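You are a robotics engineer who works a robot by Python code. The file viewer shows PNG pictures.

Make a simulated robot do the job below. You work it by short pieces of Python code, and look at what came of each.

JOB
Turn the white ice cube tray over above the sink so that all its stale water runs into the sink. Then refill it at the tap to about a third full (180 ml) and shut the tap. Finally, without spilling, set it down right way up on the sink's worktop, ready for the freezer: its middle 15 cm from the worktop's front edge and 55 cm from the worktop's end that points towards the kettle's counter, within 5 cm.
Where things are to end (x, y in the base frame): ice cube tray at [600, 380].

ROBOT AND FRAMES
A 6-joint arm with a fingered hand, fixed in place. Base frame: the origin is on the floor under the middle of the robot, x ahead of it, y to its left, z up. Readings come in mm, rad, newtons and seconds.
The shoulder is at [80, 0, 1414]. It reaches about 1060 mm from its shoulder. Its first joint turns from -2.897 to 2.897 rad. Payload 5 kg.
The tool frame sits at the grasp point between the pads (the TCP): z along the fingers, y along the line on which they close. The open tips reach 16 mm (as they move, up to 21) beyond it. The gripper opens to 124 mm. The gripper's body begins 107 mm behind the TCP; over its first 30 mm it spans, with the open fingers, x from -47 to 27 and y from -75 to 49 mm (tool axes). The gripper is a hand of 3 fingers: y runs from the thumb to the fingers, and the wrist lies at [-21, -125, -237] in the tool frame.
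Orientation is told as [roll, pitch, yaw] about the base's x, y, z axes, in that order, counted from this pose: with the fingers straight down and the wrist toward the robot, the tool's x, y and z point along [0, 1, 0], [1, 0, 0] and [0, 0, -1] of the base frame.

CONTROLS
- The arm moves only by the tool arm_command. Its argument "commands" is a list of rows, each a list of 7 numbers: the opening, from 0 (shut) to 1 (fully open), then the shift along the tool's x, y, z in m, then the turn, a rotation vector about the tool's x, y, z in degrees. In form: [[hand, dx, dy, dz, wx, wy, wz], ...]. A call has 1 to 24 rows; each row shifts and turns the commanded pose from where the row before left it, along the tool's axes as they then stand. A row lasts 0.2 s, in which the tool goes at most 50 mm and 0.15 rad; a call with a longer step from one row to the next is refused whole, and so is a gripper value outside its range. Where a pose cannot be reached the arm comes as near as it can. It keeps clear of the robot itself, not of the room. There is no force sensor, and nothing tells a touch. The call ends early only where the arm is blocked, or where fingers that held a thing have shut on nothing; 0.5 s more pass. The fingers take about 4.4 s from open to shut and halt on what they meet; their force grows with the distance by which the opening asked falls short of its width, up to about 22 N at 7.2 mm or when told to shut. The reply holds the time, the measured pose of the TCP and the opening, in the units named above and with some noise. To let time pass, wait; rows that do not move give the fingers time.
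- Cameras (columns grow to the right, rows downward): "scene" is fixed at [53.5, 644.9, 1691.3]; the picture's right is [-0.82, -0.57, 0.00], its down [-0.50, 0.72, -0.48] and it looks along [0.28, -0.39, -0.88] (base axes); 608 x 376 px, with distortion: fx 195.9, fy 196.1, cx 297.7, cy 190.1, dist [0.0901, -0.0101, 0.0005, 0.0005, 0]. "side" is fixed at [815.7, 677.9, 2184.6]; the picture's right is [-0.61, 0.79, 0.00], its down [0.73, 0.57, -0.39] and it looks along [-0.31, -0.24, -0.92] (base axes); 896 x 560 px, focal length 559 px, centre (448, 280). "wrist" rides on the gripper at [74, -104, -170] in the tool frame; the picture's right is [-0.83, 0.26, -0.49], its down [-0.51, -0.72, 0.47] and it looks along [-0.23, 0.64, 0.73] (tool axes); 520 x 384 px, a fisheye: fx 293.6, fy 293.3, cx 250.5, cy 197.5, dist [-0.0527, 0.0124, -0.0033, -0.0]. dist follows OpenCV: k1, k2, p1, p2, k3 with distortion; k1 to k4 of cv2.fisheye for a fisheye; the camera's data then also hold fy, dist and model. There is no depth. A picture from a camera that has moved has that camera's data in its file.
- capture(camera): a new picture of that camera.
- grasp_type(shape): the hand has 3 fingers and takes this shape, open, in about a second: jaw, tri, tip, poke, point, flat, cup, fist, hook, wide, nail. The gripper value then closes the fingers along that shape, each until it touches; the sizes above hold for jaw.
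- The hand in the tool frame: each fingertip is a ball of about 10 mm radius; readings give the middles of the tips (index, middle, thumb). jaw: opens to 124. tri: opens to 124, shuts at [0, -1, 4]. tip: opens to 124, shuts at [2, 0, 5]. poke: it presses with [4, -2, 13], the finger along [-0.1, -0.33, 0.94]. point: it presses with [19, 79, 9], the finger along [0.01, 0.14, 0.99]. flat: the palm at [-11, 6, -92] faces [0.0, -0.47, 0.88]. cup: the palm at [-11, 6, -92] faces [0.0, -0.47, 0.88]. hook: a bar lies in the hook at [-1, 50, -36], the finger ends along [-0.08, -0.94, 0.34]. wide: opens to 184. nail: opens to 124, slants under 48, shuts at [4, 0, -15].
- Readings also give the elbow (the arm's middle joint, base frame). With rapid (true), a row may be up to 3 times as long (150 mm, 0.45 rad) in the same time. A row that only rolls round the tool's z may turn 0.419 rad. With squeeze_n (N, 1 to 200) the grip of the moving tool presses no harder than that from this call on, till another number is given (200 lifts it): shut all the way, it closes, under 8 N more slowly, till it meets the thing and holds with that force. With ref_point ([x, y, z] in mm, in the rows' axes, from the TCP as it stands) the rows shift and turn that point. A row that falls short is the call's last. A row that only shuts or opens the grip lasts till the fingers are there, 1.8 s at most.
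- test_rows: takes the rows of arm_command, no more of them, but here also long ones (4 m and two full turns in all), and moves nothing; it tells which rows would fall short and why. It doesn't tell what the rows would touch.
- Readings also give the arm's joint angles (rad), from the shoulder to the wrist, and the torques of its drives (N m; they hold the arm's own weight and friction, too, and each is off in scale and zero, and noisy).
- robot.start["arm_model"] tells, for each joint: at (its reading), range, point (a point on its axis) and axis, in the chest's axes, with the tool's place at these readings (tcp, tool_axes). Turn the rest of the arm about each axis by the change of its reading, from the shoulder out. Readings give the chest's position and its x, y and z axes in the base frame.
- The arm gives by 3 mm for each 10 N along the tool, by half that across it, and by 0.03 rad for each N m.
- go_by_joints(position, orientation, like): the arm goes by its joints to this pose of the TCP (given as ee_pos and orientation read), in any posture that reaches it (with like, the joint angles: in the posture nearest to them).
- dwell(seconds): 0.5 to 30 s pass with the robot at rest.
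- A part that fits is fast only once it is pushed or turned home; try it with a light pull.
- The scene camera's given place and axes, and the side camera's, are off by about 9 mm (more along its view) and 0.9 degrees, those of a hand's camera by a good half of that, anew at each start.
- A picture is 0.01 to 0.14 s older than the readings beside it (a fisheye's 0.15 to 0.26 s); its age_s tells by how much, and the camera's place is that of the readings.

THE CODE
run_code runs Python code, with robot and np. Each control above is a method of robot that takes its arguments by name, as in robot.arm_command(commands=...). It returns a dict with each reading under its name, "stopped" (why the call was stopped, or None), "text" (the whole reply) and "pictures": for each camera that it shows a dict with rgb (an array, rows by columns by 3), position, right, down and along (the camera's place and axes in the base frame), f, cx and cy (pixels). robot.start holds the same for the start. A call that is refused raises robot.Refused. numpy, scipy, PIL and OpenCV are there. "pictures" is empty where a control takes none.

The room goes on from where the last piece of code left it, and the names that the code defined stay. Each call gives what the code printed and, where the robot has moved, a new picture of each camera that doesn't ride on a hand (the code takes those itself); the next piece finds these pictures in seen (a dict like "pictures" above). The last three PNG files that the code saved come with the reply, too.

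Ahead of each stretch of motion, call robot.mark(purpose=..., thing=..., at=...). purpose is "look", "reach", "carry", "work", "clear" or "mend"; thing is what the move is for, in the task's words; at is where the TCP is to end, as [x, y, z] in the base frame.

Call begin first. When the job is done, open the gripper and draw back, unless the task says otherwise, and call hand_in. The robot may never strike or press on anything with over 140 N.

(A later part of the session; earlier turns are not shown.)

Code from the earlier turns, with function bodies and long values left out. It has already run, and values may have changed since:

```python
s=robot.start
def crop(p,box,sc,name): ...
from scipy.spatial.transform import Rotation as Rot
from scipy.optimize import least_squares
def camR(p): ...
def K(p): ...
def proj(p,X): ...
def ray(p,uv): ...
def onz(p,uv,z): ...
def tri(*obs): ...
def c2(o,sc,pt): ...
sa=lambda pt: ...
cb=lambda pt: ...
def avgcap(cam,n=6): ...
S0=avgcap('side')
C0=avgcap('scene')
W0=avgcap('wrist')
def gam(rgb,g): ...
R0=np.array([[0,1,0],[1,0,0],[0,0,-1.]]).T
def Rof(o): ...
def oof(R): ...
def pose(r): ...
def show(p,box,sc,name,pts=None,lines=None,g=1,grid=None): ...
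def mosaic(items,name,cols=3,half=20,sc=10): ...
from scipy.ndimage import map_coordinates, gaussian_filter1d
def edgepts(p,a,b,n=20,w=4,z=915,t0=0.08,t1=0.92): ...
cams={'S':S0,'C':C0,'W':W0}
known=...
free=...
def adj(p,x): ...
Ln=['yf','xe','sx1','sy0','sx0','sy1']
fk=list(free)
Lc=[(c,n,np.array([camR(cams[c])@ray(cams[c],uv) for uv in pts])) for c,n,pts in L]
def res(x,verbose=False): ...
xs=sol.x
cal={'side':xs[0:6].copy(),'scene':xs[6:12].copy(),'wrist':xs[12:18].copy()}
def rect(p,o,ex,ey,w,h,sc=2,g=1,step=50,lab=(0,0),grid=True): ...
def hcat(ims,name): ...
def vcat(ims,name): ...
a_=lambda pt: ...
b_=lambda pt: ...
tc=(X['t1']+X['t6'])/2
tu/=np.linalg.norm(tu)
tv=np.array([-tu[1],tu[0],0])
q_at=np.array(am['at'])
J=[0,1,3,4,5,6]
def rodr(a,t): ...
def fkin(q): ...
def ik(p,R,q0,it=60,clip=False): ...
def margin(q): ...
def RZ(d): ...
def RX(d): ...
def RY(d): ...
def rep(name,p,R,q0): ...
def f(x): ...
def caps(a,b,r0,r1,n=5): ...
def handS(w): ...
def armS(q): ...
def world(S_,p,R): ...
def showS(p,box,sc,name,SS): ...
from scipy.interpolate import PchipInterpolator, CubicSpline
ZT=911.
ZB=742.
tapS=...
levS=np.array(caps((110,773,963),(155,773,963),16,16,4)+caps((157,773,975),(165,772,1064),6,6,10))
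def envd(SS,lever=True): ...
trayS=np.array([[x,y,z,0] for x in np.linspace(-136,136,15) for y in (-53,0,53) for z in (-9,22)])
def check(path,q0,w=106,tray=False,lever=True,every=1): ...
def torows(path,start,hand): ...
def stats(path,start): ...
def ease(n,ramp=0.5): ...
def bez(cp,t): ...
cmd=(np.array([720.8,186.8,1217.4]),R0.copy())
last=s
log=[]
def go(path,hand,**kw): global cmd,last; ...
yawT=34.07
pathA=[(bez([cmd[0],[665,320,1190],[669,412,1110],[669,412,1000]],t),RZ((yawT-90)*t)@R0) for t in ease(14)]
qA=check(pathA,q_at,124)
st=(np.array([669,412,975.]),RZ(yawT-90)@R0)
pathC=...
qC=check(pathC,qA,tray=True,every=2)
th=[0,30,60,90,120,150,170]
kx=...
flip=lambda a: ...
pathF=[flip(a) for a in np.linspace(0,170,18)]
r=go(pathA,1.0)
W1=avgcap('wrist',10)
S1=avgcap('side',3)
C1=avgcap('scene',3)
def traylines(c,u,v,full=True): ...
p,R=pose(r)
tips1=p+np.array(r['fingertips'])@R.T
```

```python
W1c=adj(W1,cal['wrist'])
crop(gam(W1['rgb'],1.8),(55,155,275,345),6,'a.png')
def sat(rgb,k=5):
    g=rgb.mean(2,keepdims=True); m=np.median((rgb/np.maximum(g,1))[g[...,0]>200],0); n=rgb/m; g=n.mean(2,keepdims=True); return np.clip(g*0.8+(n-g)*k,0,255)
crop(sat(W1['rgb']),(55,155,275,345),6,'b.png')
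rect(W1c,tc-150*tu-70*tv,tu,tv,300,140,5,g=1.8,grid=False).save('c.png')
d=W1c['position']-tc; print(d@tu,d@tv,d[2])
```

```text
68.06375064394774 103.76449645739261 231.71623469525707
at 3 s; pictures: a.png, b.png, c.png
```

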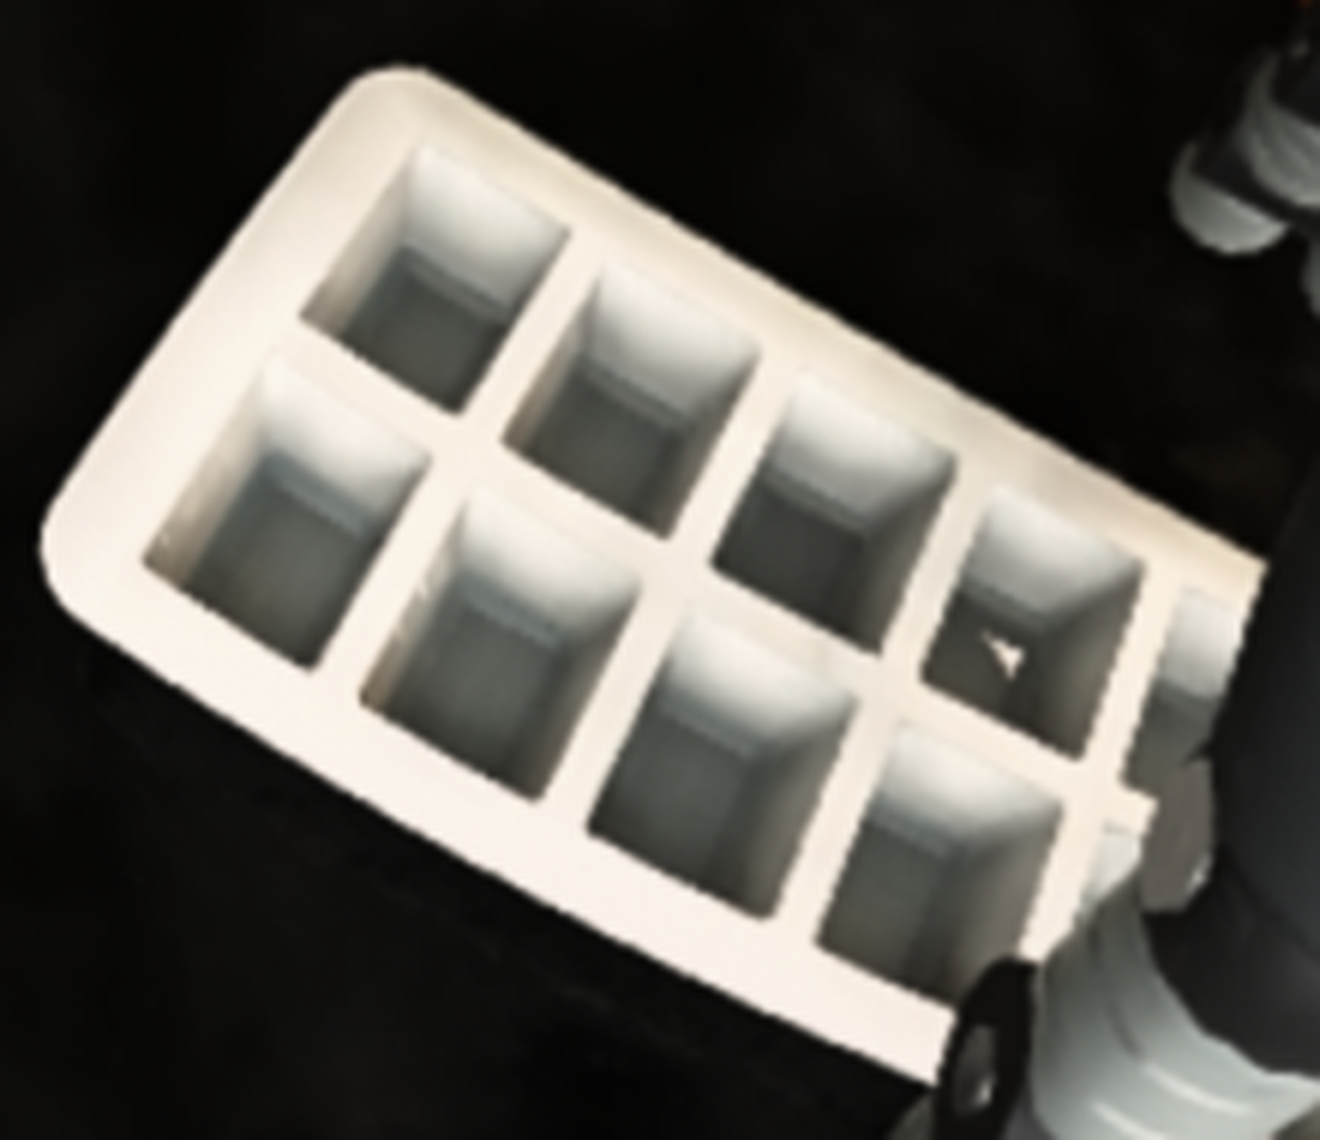

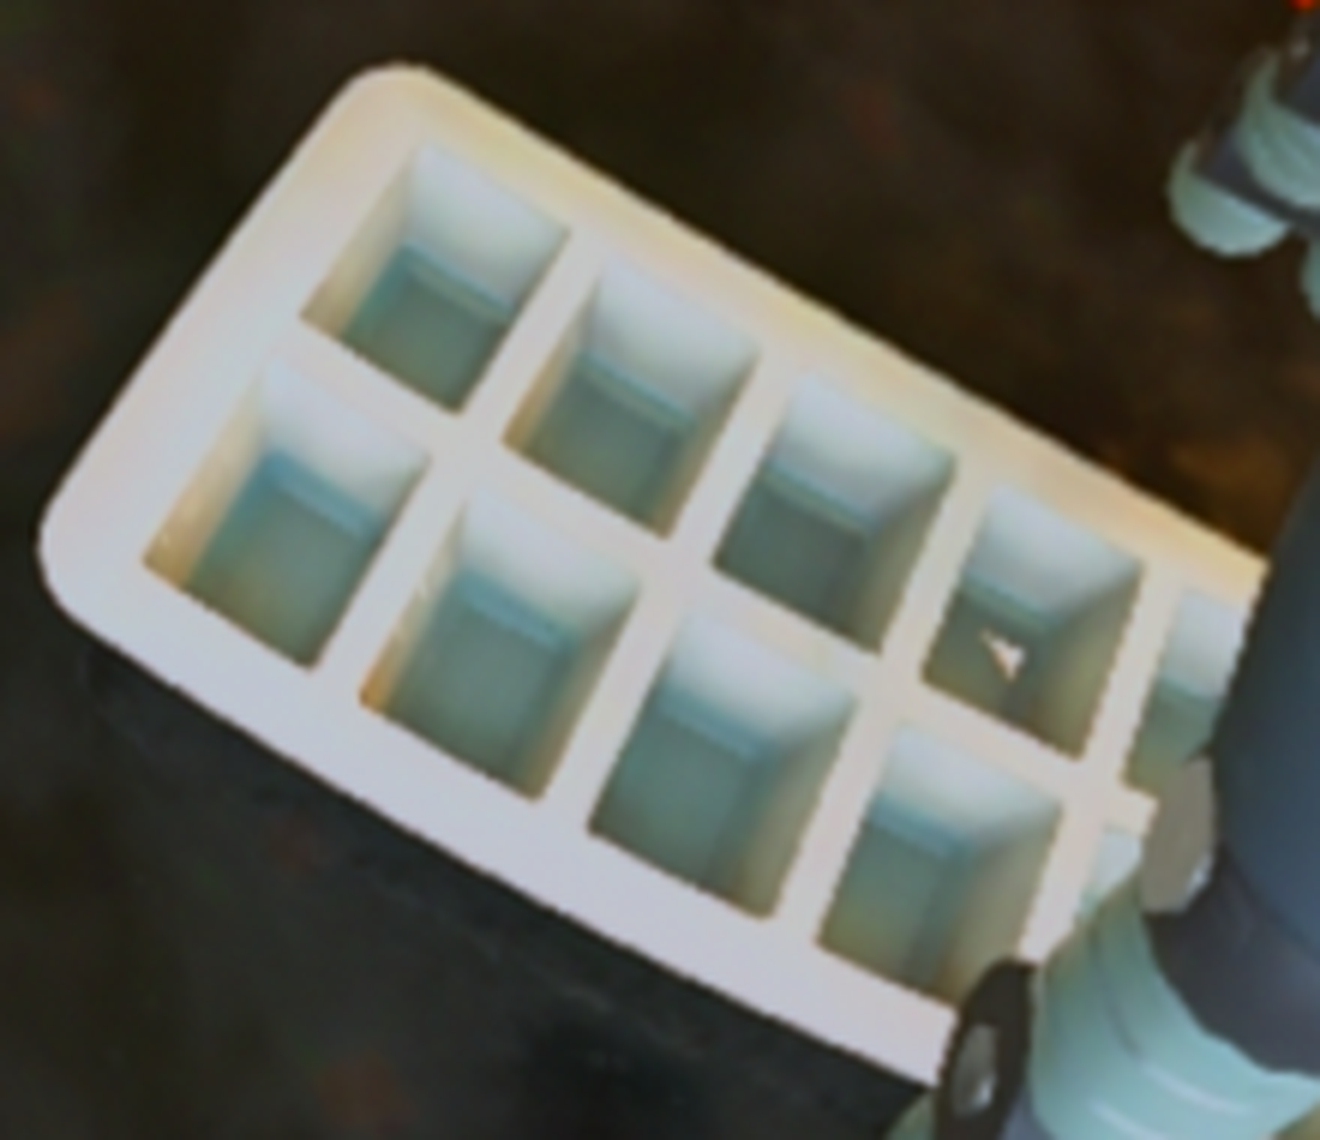

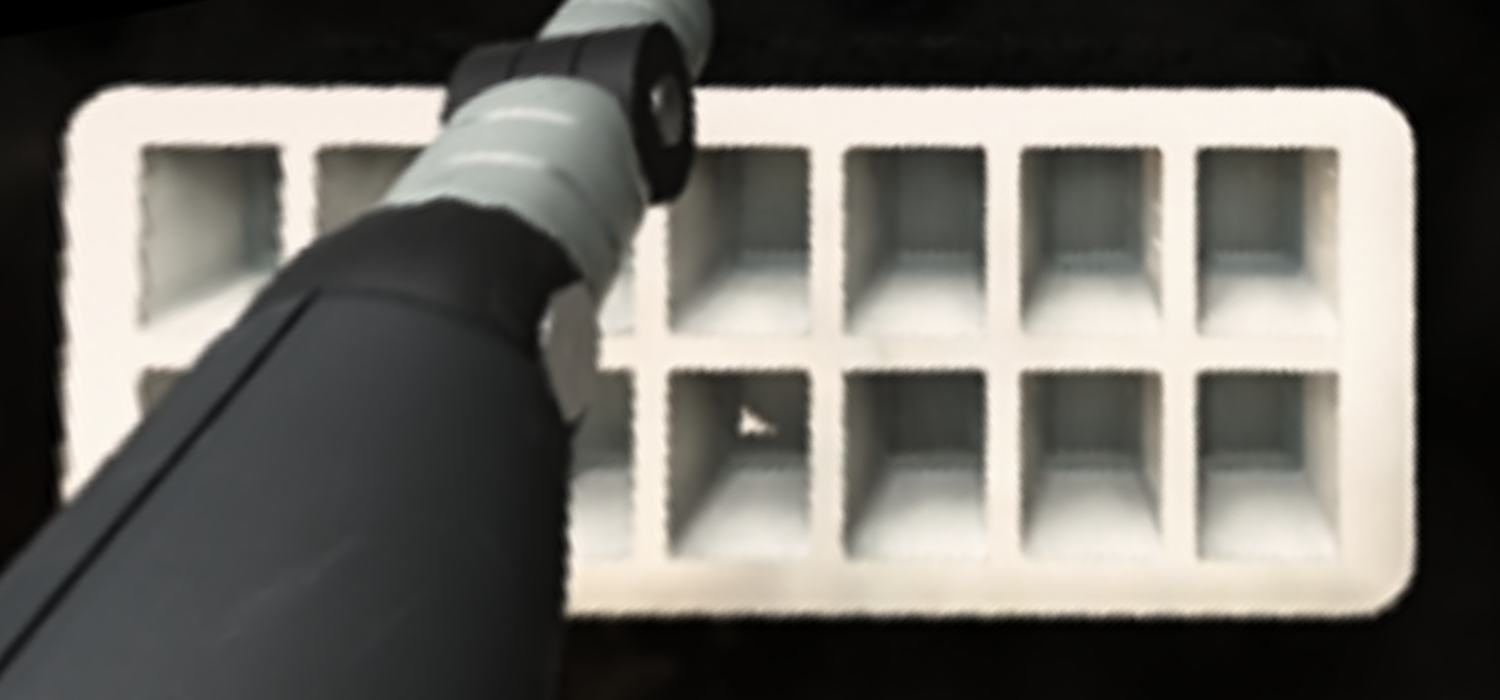

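```python
def onplane_px(p,o,ex,ey,h,sc,pt): return proj(p,np.array(o)+ex*pt[0]/sc+ey*(h*sc-1-pt[1])/sc)[0]
w1=lambda pt: onplane_px(W1c,tc-150*tu-70*tv,tu,tv,140,5,pt)
cams['V']=W1
free['t6'].append(('V',w1((1180,353)),.4)); free['t3'].append(('V',w1((652,352)),.5))
free['ff'].append(('V',w1((1417,617)),1)); free['fb'].append(('V',w1((1416,89)),1)); free['nb'].append(('V',w1((62,85)),1))
free['k1'].append(('V',c2((0,0),2.6,(656,176)),.6)); free['k2'].append(('V',c2((0,0),2.6,(595,101)),.6)); free['corner'].append(('V',c2((0,0),2.6,(434,43)),.6)); free['brush'].append(('V',c2((0,0),2.6,(160,207)),1.2))
L2=[('V','yf',edgepts(W1c,c2((0,0),2.6,(434,43)),c2((0,0),2.6,(708,403)),12)),('V','yf',edgepts(W1c,c2((0,0),2.6,(935,745)),c2((0,0),2.6,(1082,995)),8)),('V','xe',edgepts(W1c,c2((0,0),2.6,(434,43)),c2((0,0),2.6,(2,92)),10))]
Lc+=[(c,n,np.array([camR(cams[c])@ray(cams[c],uv) for uv in pts])) for c,n,pts in L2]
known+=[(tips1[2],'C',c2((140,90),8,(510,627)),.8)]
def res(x,verbose=False):
    cc={c:adj(cams[c],x[6*i:6*i+6]) for i,c in enumerate('SCW')}; cc['V']=adj(cams['V'],x[12:18]+x[-7:-1]); r=list(x[-7:-1]/np.array([.7,.7,.7,.1,.1,.1]))+[(x[-1]-3)/3]
    for i,sg in enumerate((1,1,0.6)): r+=list(x[6*i:6*i+6]/np.array([6,6,10,.6,.6,.6])/sg)
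    zt,yaw=x[18:20]; lv=dict(zip(Ln,x[20:26])); X=dict(zip(fk,x[26:-7].reshape(-1,3)))
    r+=[yaw/0.5,(lv['yf']-230)/10,(lv['xe']-1150)/10]
    Rz=RZ(yaw)
    for c,n,dd in Lc:
        q=cc[c]; d=dd@camR(q); z=zt+(x[-1] if n[0]=='s' else 0); t=(z-q['position'][2])/d[:,2]
        Y=(q['position']+d*t[:,None]-[600,380,0])@Rz+[600,380,0]; ax=0 if 'x' in n else 1
        e=(Y[:,ax]-lv[n])/(t/q['f'])*np.abs(d[:,2])/np.hypot(d[:,2],d[:,ax]); r+=list(e/0.7)
        if verbose and c=='V': print(c,n,e.round(1))
    for Xk,c,uv,sg in known:
        e=(proj(cc[c],Xk)[0]-uv); r+=list(e/sg)
        if verbose: print('known',c,e)
    for k in fk:
        es=[(proj(cc[c],X[k])[0]-uv) for c,uv,sg in free[k]]
        for e,o in zip(es,free[k]): r+=list(e/o[2])
        if verbose: print(k,X[k].round(1),np.round(es,1).tolist())
    r+=[X['isl'][2]/3,X['isl2'][2]/3,(X['corner'][2]-zt),(X['t1'][2]-X['t6'][2]),(X['t1'][2]-X['t3'][2])]
    return np.array(r)
sol=least_squares(res,np.r_[xs,np.zeros(6),2],loss='soft_l1',x_scale='jac'); xs2=sol.x
res(xs2,True); print(xs2[:18].reshape(3,6),xs2[18:26],xs2[-7:])
cal2={'side':xs2[0:6].copy(),'scene':xs2[6:12].copy(),'wrist':xs2[12:18].copy()}
from scipy.ndimage import gaussian_filter
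def samp(p,X): 
    uv=proj(p,X.reshape(-1,3)); return np.stack([map_coordinates(p['rgb'][...,c].astype(float),[uv[:,1],uv[:,0]],order=1,mode='nearest') for c in range(3)],-1).reshape(X.shape[:-1]+(3,))
gx,gy=np.meshgrid(np.arange(830,1050,2.),np.arange(250,420,2.))
cs=[adj(S0,cal2['side']),adj(W0,cal2['wrist']),adj(W1,cal2['wrist']+xs2[-7:-1])]
for z in range(900,920,2):
    ims=[samp(c,np.dstack([gx,gy,gx*0+z])).mean(2) for c in cs]; ims=[(gaussian_filter(i,2)-gaussian_filter(i,10)).ravel() for i in ims]; cc_=np.corrcoef(ims); print(z,cc_[0,1].round(3),cc_[0,2].round(3),cc_[1,2].round(3))
```

```text
V yf [ 0.   0.1  0.2  0.2  0.1  0.   0.   0.   0.1 -0.  -0.  -0. ]
V yf [ 0.4 -0.1  0.5  0.  -0.1 -0.3 -0.5 -0.2]
V xe [ 0.  -0.   0.1 -0.  -0.   0.1  0.   0.  -0.2 -0.1]
known S [-0.29   0.878]
known S [-0.722  0.229]
known C [ 0.063 -0.104]
known C [-0.25  -0.346]
known C [-0.428 -0.191]
known W [0.034 0.944]
known W [-0.997  1.028]
known W [ 1.29  -0.345]
known C [0.63  0.112]
corner [1150.2  217.8  910.7] [[0.1, 0.1], [-0.3, -0.2], [0.4, 0.3], [-0.4, 0.7]]
brush [949.  473.4 940.7] [[0.1, -0.5], [-0.0, 0.1], [0.5, 0.6], [-1.2, -0.5]]
screw [ 227.3 -207.3  303.8] [[-0.0, -0.0], [-0.0, 0.0]]
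isl [ 335.7 -950.    -0.1] [[0.0, -0.1], [-0.3, 0.1]]
isl2 [-149.2 -949.3    0.2] [[-0.4, 0.9], [0.2, 0.1]]
k1 [1256.9 -310.3  658.6] [[-0.0, 0.2], [-0.1, 0.2], [0.4, 0.1]]
k2 [1257.7 -107.2  787.5] [[0.0, 0.1], [0.1, -0.1], [0.0, 0.0]]
c2 [1251.6  151.1  883.2] [[0.3, 0.2], [-0.3, -0.1], [0.5, 0.2]]
drain [ 96.9 563.4 742. ] [[0.1, 0.1], [0.1, -0.1]]
t1 [594.3 361.3 942.2] [[-0.1, 0.1], [-0.2, 0.1], [-0.0, 0.1]]
t6 [740.6 460.5 942.4] [[0.2, 0.0], [0.4, -0.1], [0.2, -0.1], [-0.0, 0.0]]
t3 [652.8 400.8 942.1] [[0.1, 0.1], [0.1, 0.1], [-0.0, -0.1], [0.1, -0.1]]
nf [584.3 290.  943.7] [[0.2, -0.1], [-0.2, 0.1], [0.1, -0.1]]
nb [523.5 378.1 940.9] [[-0.5, -0.1], [0.2, -1.1], [-0.1, 0.0], [-0.2, 0.3]]
fb [749.7 531.3 943.1] [[0.0, -0.8], [0.2, -0.4], [0.7, -0.1], [-0.4, 0.2]]
ff [809.7 443.7 942.9] [[0.6, -0.3], [-0.1, 0.6], [0.3, 0.5], [-0.2, -0.5]]
[[ 3.684  0.683  8.534 -0.604 -0.292  0.753]
 [ 3.873  3.008 20.008  0.567 -0.399  0.039]
 [ 5.946  1.555 -1.073 -0.402  0.04  -0.053]] [ 909.969   -0.088  216.864 1151.205  365.175  306.728 -175.425  815.717] [-0.213 -0.176 -0.384 -0.004  0.01  -0.056  2.548]
900 0.719 0.596 0.556
902 0.791 0.668 0.631
904 0.856 0.737 0.703
906 0.91 0.796 0.768
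908 0.95 0.837 0.821
910 0.974 0.853 0.854
912 0.981 0.839 0.862
914 0.971 0.8 0.845
916 0.944 0.737 0.804
918 0.9 0.661 0.744
at 3 s; pictures: none, as the robot has not moved
```

```python
cal=cal2; ZT=910.5
X=dict(zip(fk,xs2[26:-7].reshape(-1,3))); tc=(X['t1']+X['t6'])/2; tu=X['t6']-X['t1']; tu[2]=0; tu/=np.linalg.norm(tu); tv=np.array([-tu[1],tu[0],0]); yawT=np.degrees(np.arctan2(tu[1],tu[0]))
Sc,Cc=adj(S0,cal['side']),adj(C0,cal['scene'])
def line(p1,R1,n,start=None,ramp=0.5):
    p,R=start or cmd; w=Rot.from_matrix(R1@R.T).as_rotvec()
    return [(p+(np.array(p1,float)-p)*t,Rot.from_rotvec(w*t).as_matrix()@R) for t in ease(n,ramp)]
g=tc+1.0*tv+2*tu; g[2]=933; print(g,yawT)
robot.mark(purpose='reach',thing='ice cube tray',at=g.round().tolist())
r=go(line(g,RZ(yawT-90)@R0,6),1.0)
W2=avgcap('wrist',10); r2=r
show(adj(W2,cal['wrist']),(0,0,520,384),2.4,'a.png',None,traylines(tc,tu,tv))
if r['stopped'] is None and np.linalg.norm(pose(r)[0]-g)<2.5:
    r=go([cmd]*2,0.0)
    W3=avgcap('wrist',10); r3=r
    show(adj(W3,cal['wrist']),(0,0,520,384),2.4,'b.png',None,traylines(tc,tu,tv))
```

```text
[668.529 412.869 933.   ] 34.157670850423
t 4.6 stopped None pos [667.2 413.  933.8] err [-1.3  0.1  0.8] [ 0.08 -0.02 -0.08] w 123.6 pics []
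  q [-0.791, 0.859, 0.0, 0.815, -0.646, -1.77, 1.665] tau [1.03, 21.35, -0.53, 9.01, -1.89, 0.0, 0.31] tips [[8.7, 71.2, 4.6], [-15.5, 72.1, 5.2], [-0.3, -72.3, 1.9]]
t 6.6 stopped None pos [667.2 413.  933.3] err [-1.3  0.1  0.3] [ 0.08 -0.02 -0.08] w 91.7 pics []
  q [-0.791, 0.857, 0.0, 0.817, -0.646, -1.768, 1.665] tau [1.04, 21.37, -1.32, 9.7, -2.21, -0.03, 0.3] tips [[7.7, 58.1, 4.6], [-16.2, 57.5, 3.3], [-0.3, -55.9, 3.4]]
at 7 s; pictures: scene, side, a.png, b.png
```

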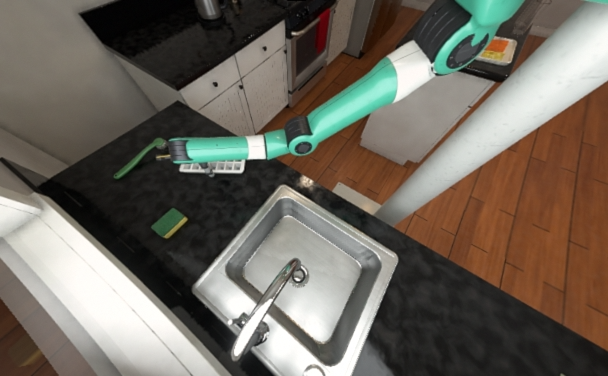

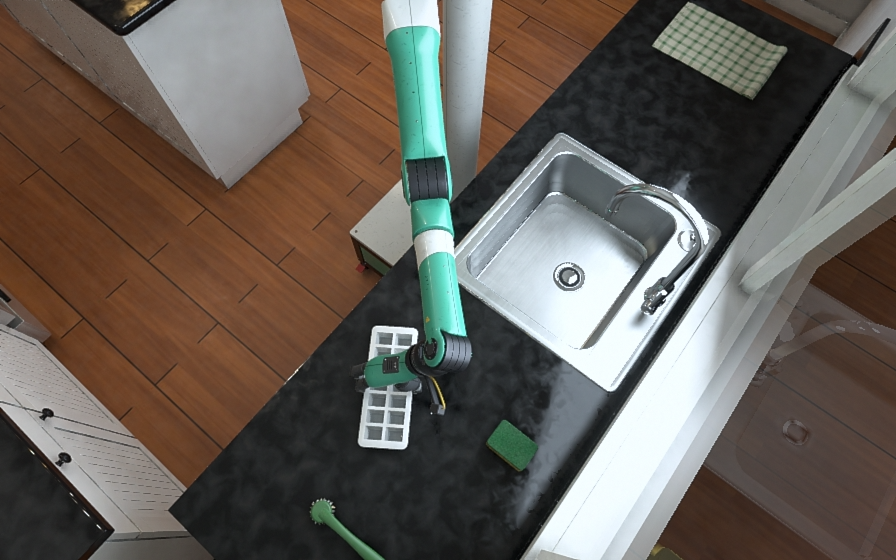

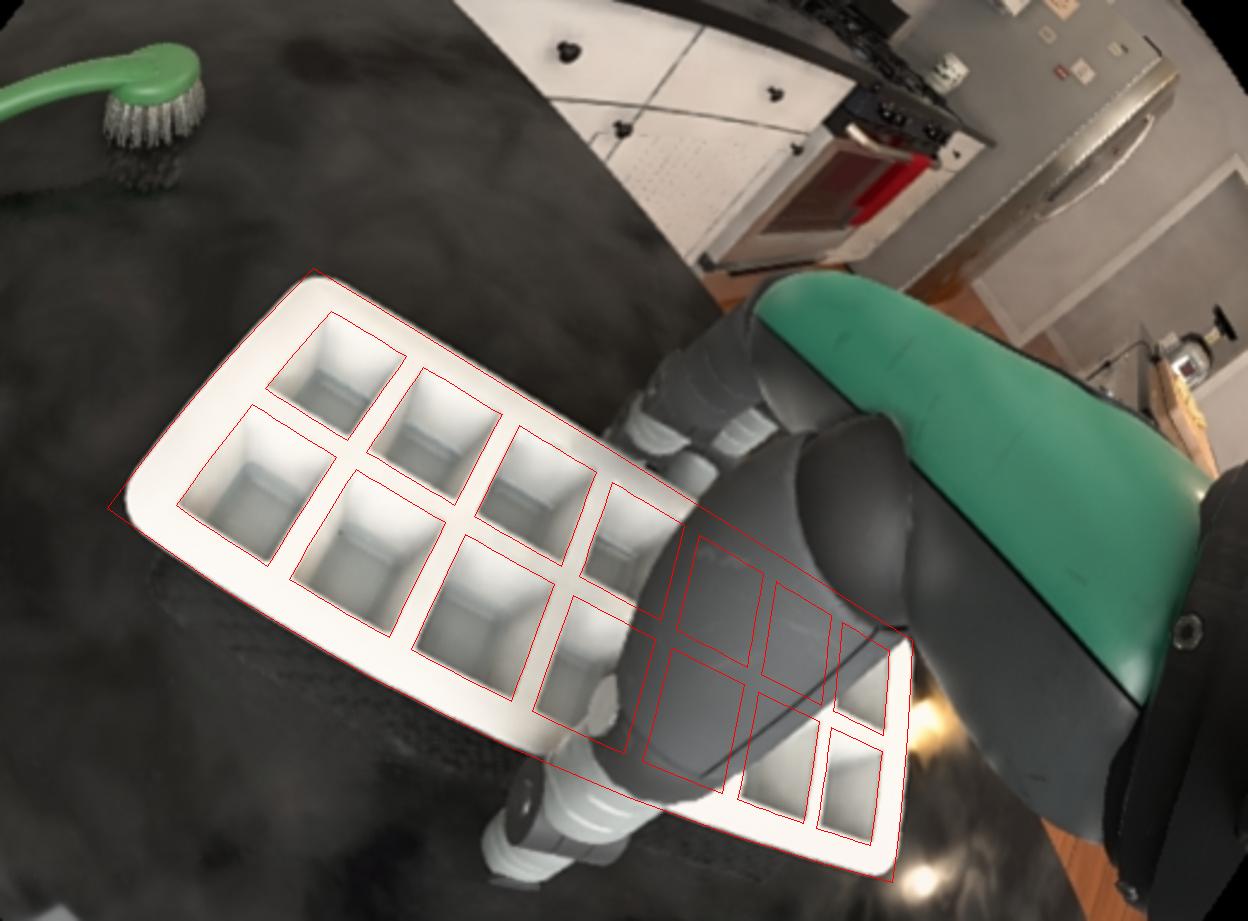

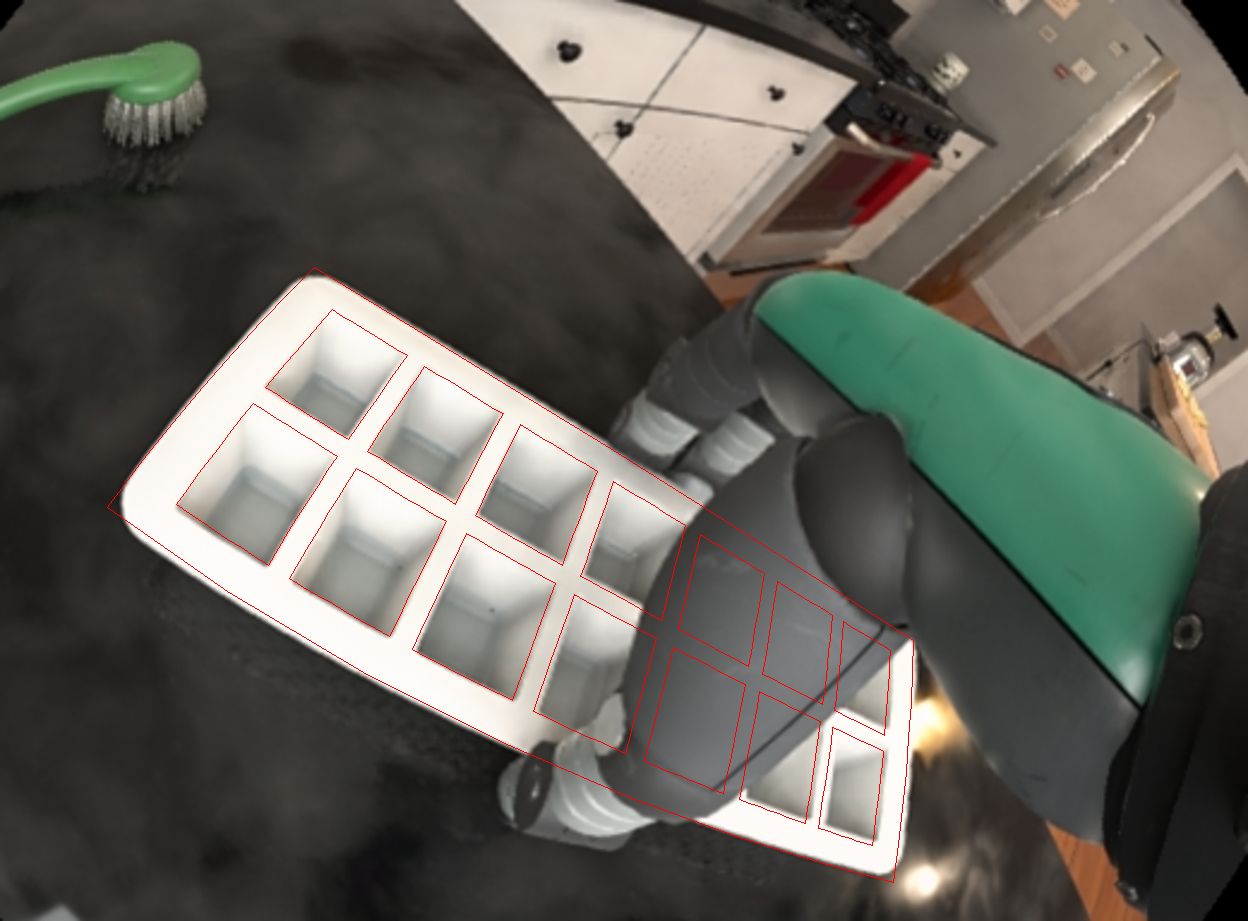

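```python
PU,PV,CU,CV,HL,HW=35.3,22.25,14.3,19.1,135.3,52.9
def trayedges():
    E=[]
    for a in np.linspace(-120,120,33):
        for sg in (-1,1): E.append([a,sg*HW,0,sg])
    for b in np.linspace(-38,38,13):
        for sg in (-1,1): E.append([sg*HL,b,sg,0])
    for i in range(-3,4):
        for j in (-1,1):
            for sg in (-1,1):
                for t in (-.5,0,.5):
                    E.append([i*PU+sg*CU,j*PV+t*CV,-sg,0]); E.append([i*PU+t*CU,j*PV+sg*CV,0,-sg])
    return np.array(E)
TE=trayedges()
def fittray(ps,c,R,dof=range(6),ws=(5,3,2),minc=12,minb=170):
    dof=list(dof);c=np.array(c,float)
    for w in ws:
        obs=[]
        for p in ps:
            ss=np.arange(-w-2,w+2.01,0.1); Pm=np.c_[TE[:,:2],np.zeros(len(TE))]; N=np.c_[TE[:,2:],np.zeros(len(TE))]
            Xs=c+(Pm[:,None]+ss[None,:,None]*N[:,None])@R.T; I=samp(p,Xs).mean(2); G=-gaussian_filter1d(I,5,axis=1,order=1,mode='nearest')*10
            k=G[:,20:-20].argmax(1)+20; ii=np.arange(len(TE)); ok=(G[ii,k]>minc)&(k>20)&(k<len(ss)-21)&(I.max(1)>minb)
            d=Xs[ii,k][ok]-p['position']; obs.append((p['position'],d,TE[ok]))
        def f(x):
            y=np.zeros(6);y[dof]=x; c2_=c+y[:3]; R2=Rot.from_rotvec(y[3:]/100).as_matrix()@R; r=[]
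            for o,d,E in obs:
                ol=R2.T@(o-c2_); dl=d@R2; Y=ol+dl*(-ol[2]/dl[:,2])[:,None]; r+=list(((Y[:,:2]-E[:,:2])*E[:,2:]).sum(1))
            return np.array(r)
        so=least_squares(f,np.zeros(len(dof)),loss='cauchy',f_scale=0.5); y=np.zeros(6);y[dof]=so.x; c=c+y[:3]; R=Rot.from_rotvec(y[3:]/100).as_matrix()@R
    print('tray',c.round(1),'yaw %.1f'%np.degrees(np.arctan2(R[1,0],R[0,0])),'slope u %.2f v %.2f'%tuple(np.degrees(np.arcsin(R[2,:2]))),'n',len(so.fun),'med %.2f'%np.median(np.abs(so.fun)))
    return c,R
def wcap(n=8): return adj(avgcap('wrist',n),cal['wrist'])
def scap(n=3): return adj(avgcap('side',n),cal['side'])
def ccap(n=3): return adj(avgcap('scene',n),cal['scene'])
T1=fittray([adj(W1,cal['wrist'])],tc,RZ(yawT));T2=fittray([adj(W2,cal['wrist'])],tc,RZ(yawT));T3=fittray([adj(W3,cal['wrist'])],tc,RZ(yawT))
def inhand(T,r):
    p,R=pose(r); return R.T@(T[0]-p),R.T@T[1]
def fromhand(H,r):
    p,R=pose(r); return p+R@H[0],R@H[1]
H=inhand(T3,r3);print(H)
if np.abs(T3[1][2,:2]).max()<0.04:
    robot.mark(purpose='carry',thing='ice cube tray',at=[130,490,975])
    r=go(line(cmd[0]+[0,0,42],cmd[1],7),0.0); r4=r
    W4=wcap(); T4=fittray([W4],*fromhand(H,r)); H4=inhand(T4,r); print(H4)
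    show(W4,(0,0,520,384),2.4,'b.png',None,traylines(T4[0],T4[1][:,0],T4[1][:,1]))
```

```text
tray [666.8 410.9 943.1] yaw 34.1 slope u -0.11 v 0.16 n 162 med 0.20
tray [667.6 411.1 943.9] yaw 34.3 slope u 0.10 v -0.07 n 145 med 0.19
tray [667.  411.9 945.2] yaw 34.9 slope u 0.02 v -0.11 n 143 med 0.20
(array([ -0.772,   0.819, -11.889]), array([[ 1.   , -0.015,  0.001],
       [-0.015, -1.   , -0.003],
       [ 0.001,  0.003, -1.   ]]))
t 8.3 stopped None pos [668.3 414.1 975.9] err [-0.2  1.2  0.9] [ 0.18 -0.16  0.04] w 91.7 pics []
  q [-0.789, 0.869, 0.0, 0.909, -0.661, -1.85, 1.6] tau [2.06, 22.81, -0.42, 8.38, -2.19, 0.07, 0.11] tips [[7.3, 58.7, 4.7], [-15.2, 57.3, 4.9], [-0.3, -55.9, 3.4]]
tray [667.1 411.6 986.7] yaw 34.9 slope u 0.78 v 0.16 n 142 med 0.20
(array([ -2.319,   1.393, -10.835]), array([[ 1.   , -0.013, -0.01 ],
       [-0.013, -1.   ,  0.002],
       [-0.01 , -0.002, -1.   ]]))
at 9 s; pictures: scene, side, b.png
```

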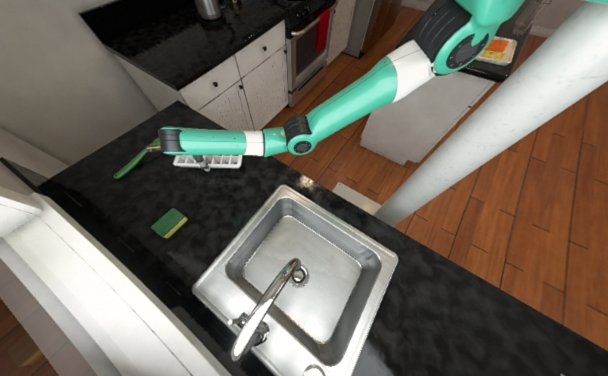

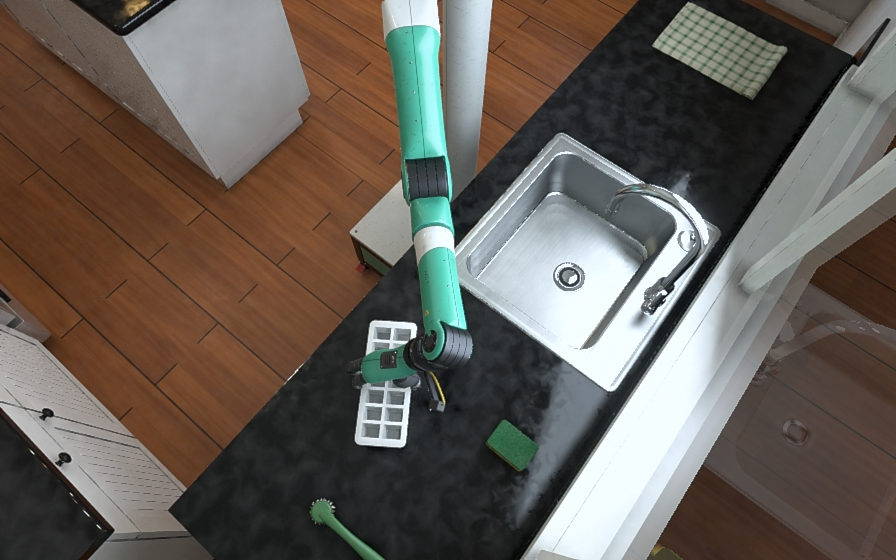

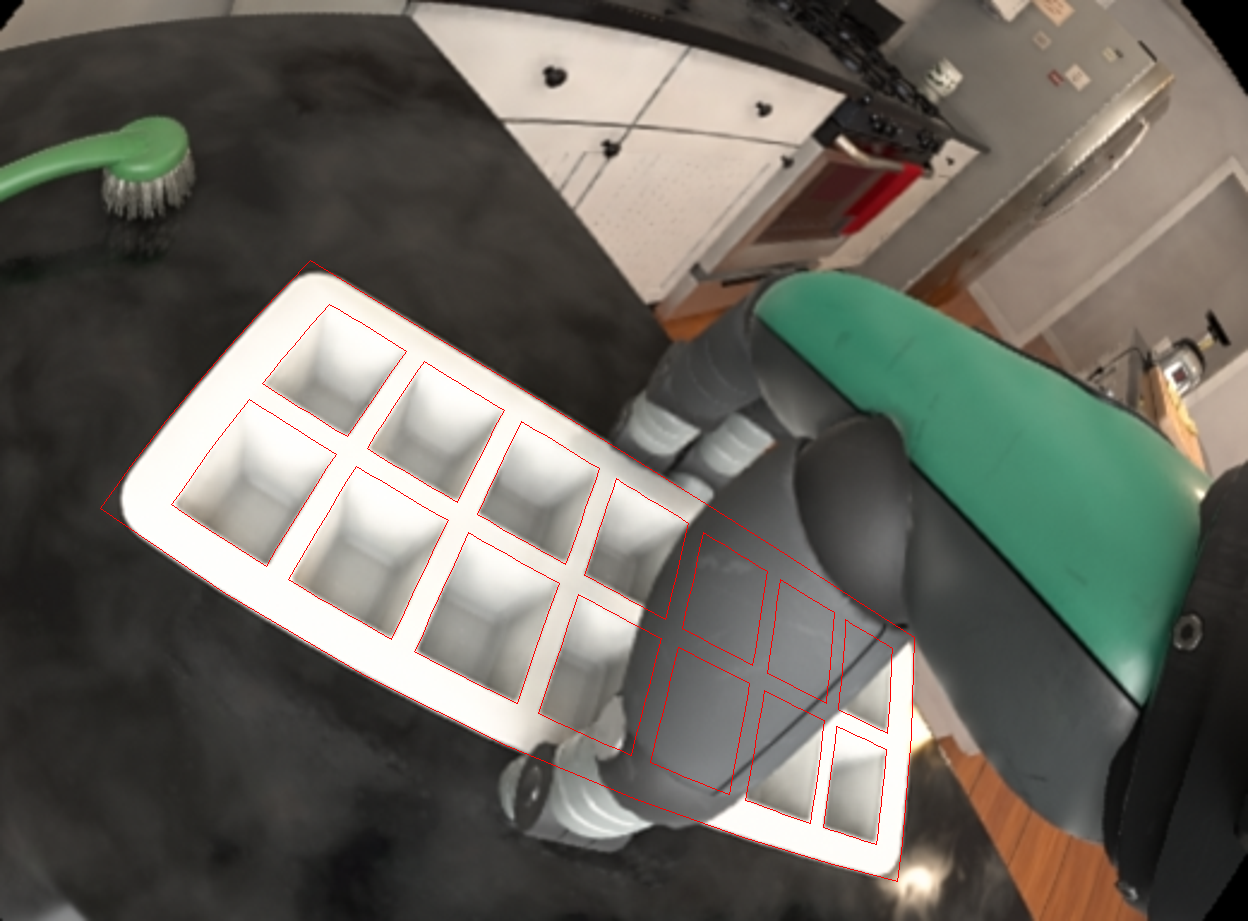

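```python
def trect(p,T,sc=5,g=1.8,k=1,dz=0,u0=-140,w=280):
    c,R=T; q=dict(p); 
    if k!=1: q['rgb']=sat(p['rgb'],k)
    return rect(q,c+u0*R[:,0]-55*R[:,1]+dz*R[:,2],R[:,0],R[:,1],w,110,sc,g=g,grid=False)
W3c=adj(W3,cal['wrist']);W2c=adj(W2,cal['wrist'])
vcat([trect(W3c,T3,8,u0=-20,w=160),trect(W4,T4,8,u0=-20,w=160)],'a.png')
vcat([trect(W3c,T3,5,1,5),trect(W4,T4,5,1,5)],'b.png')
S4=scap(); vcat([trect(Sc,T1),trect(S4,T4)],'c.png')
```

```text
at 10 s; pictures: a.png, b.png, c.png
```

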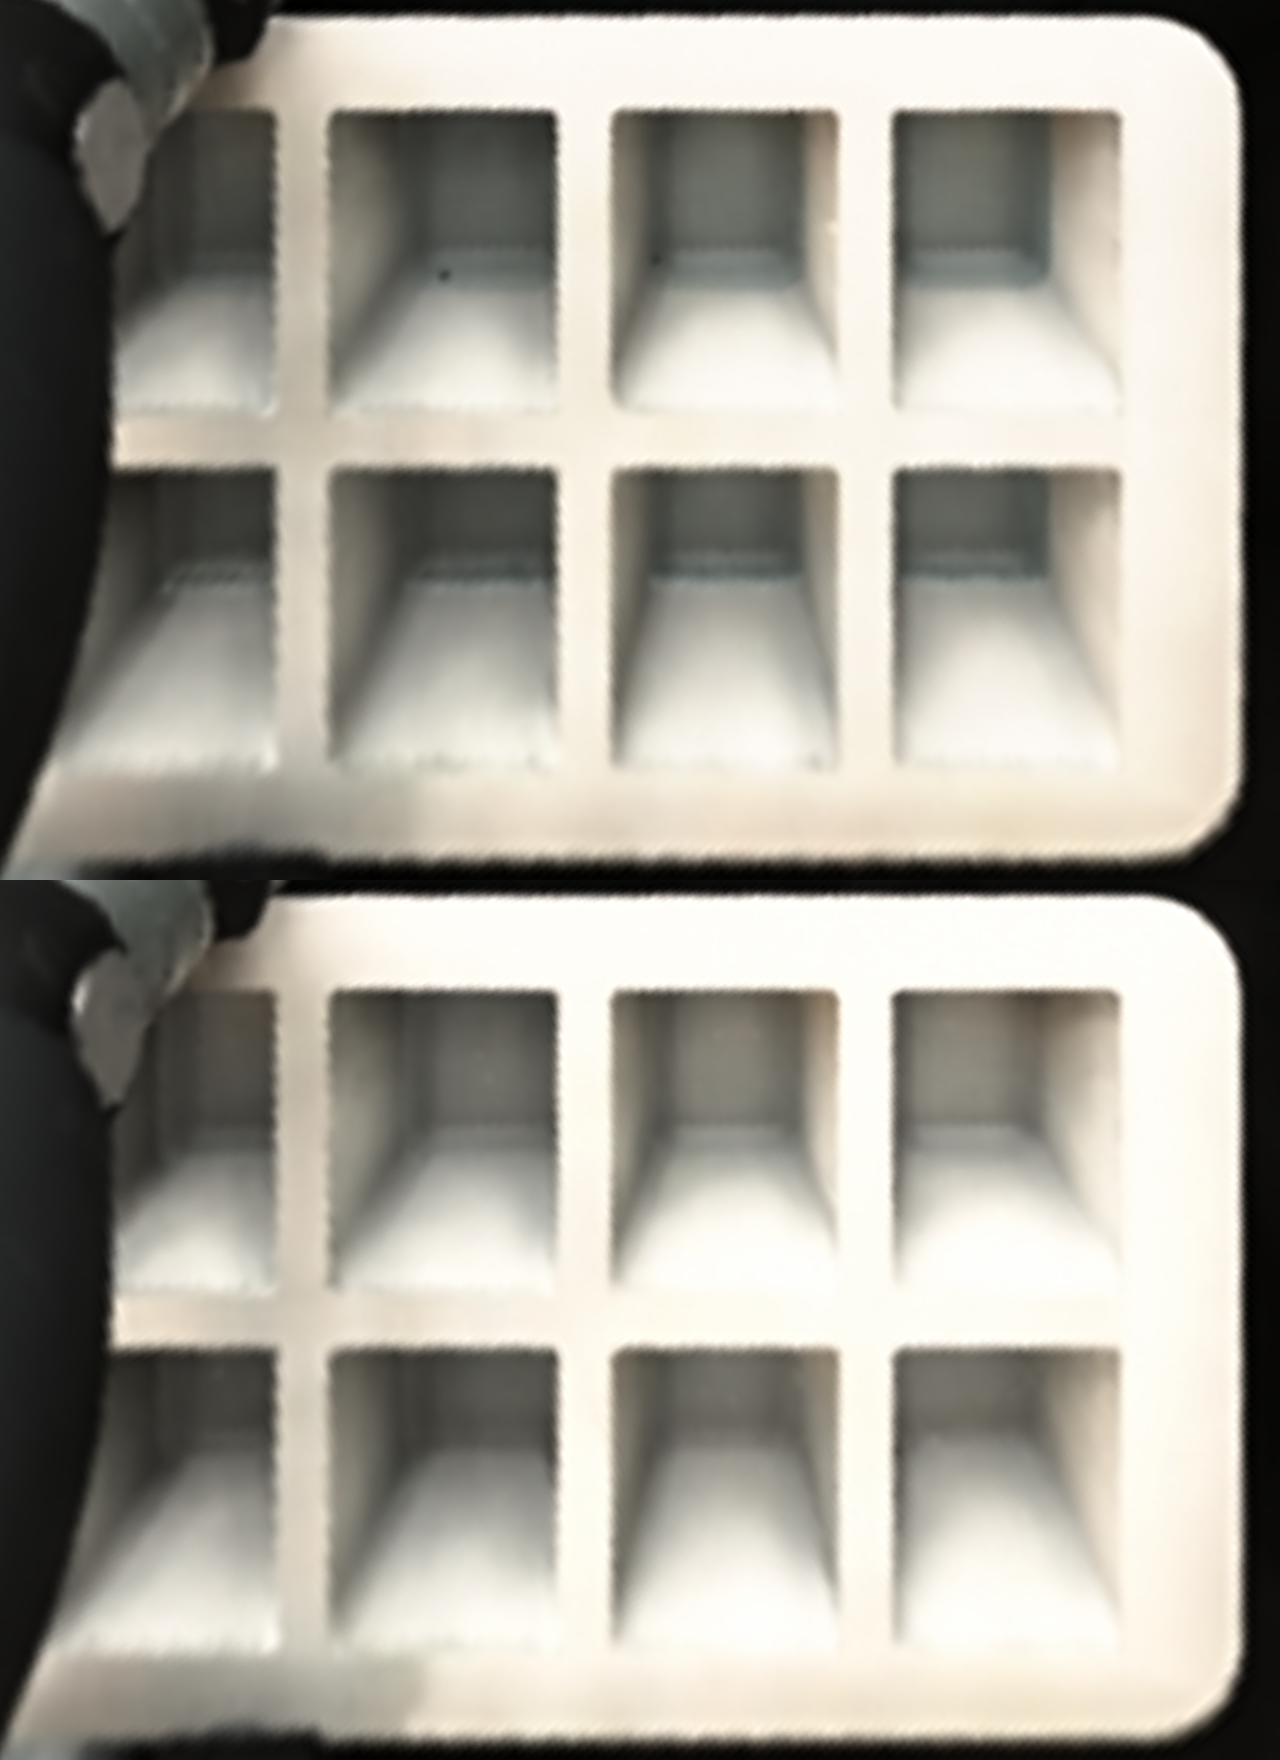

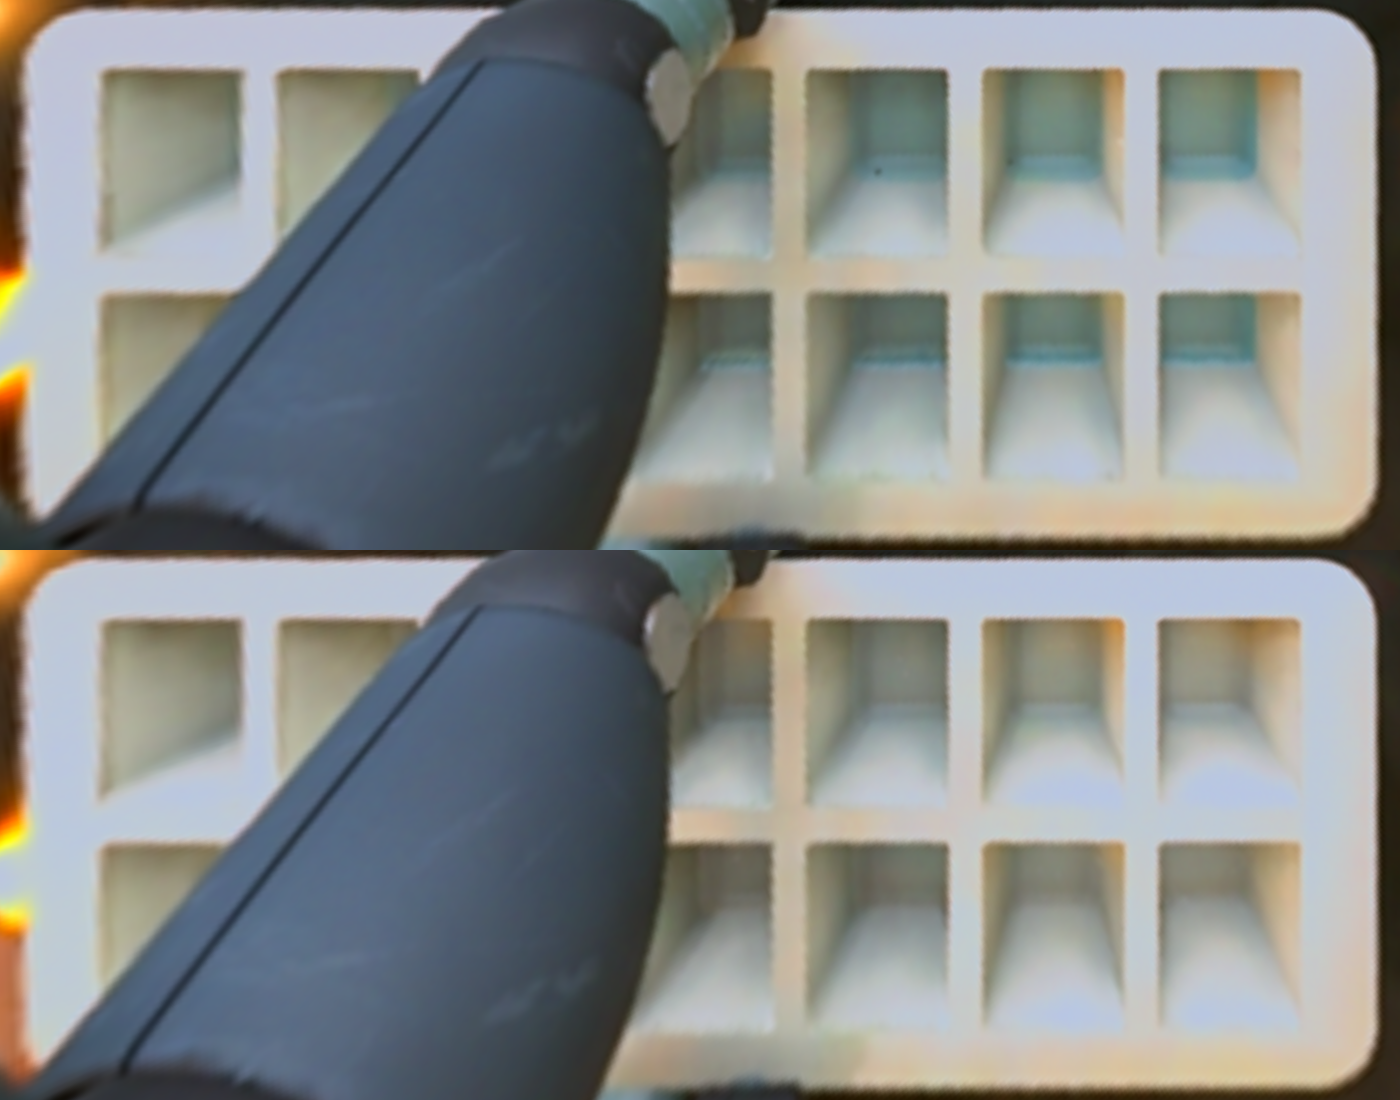

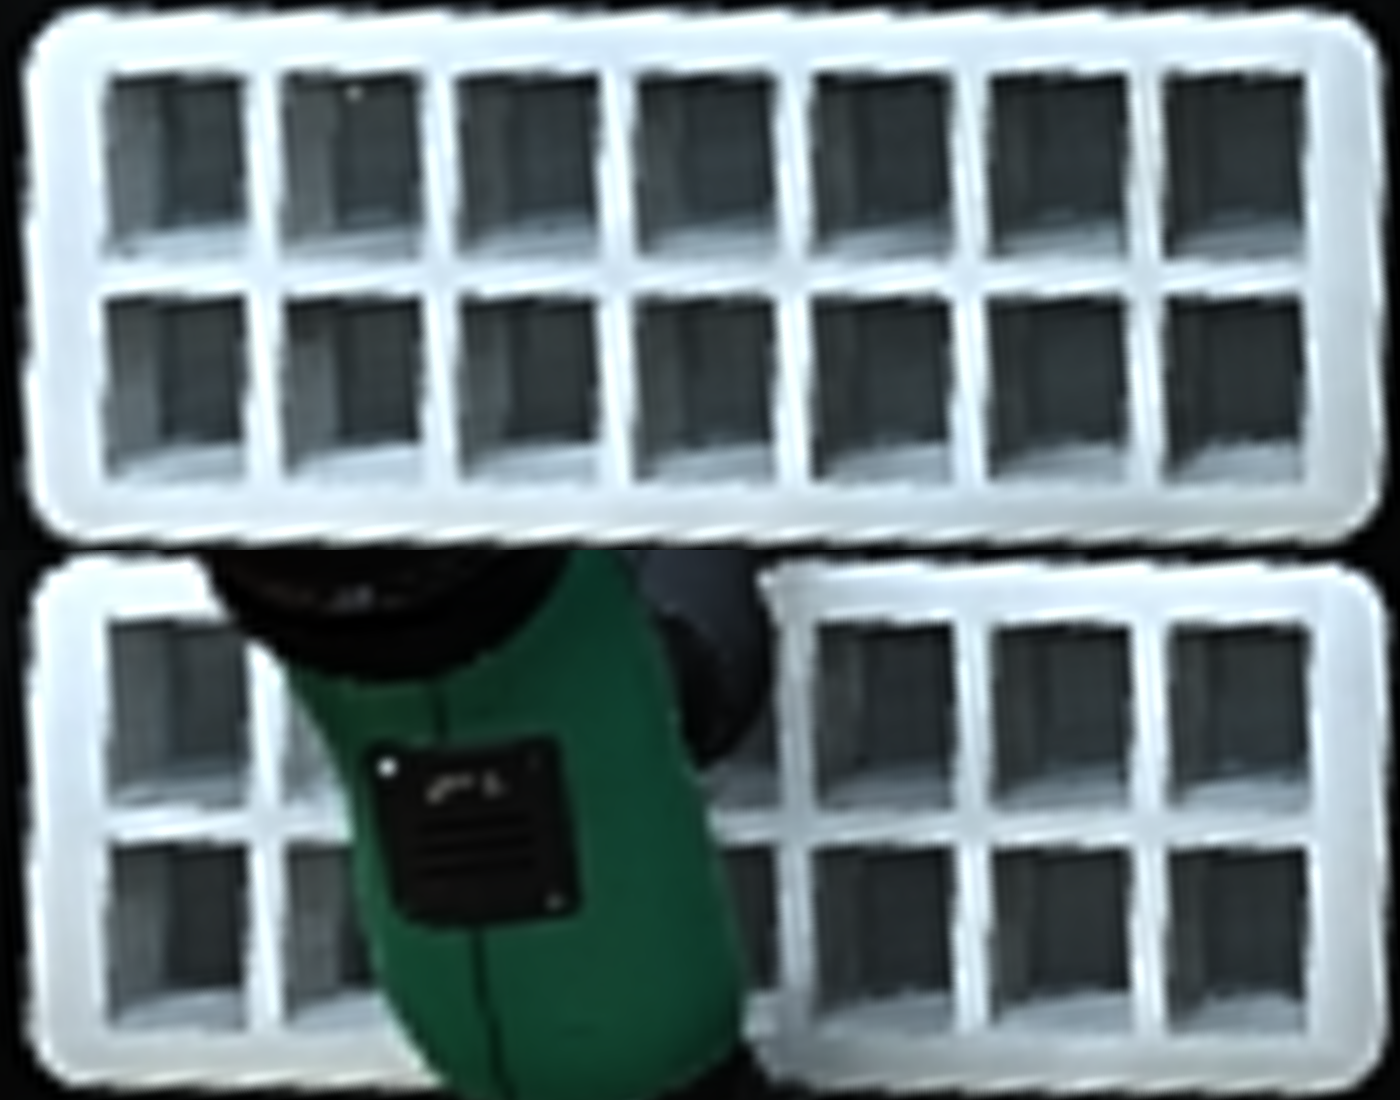

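```python
W5=wcap(); T5=fittray([W5],*T4)
vcat([trect(W2c,T2,5,1,5),trect(W5,T5,5,1,5)],'b.png')
hcat([show(W2c,(0,100,400,384),2,'a.png',g=0.5),show(W5,(0,100,400,384),2,'a.png',g=0.5)],'a.png')
```

```text
tray [667.1 411.6 986.7] yaw 34.9 slope u 0.77 v 0.14 n 143 med 0.19
at 10 s; pictures: b.png, a.png
```

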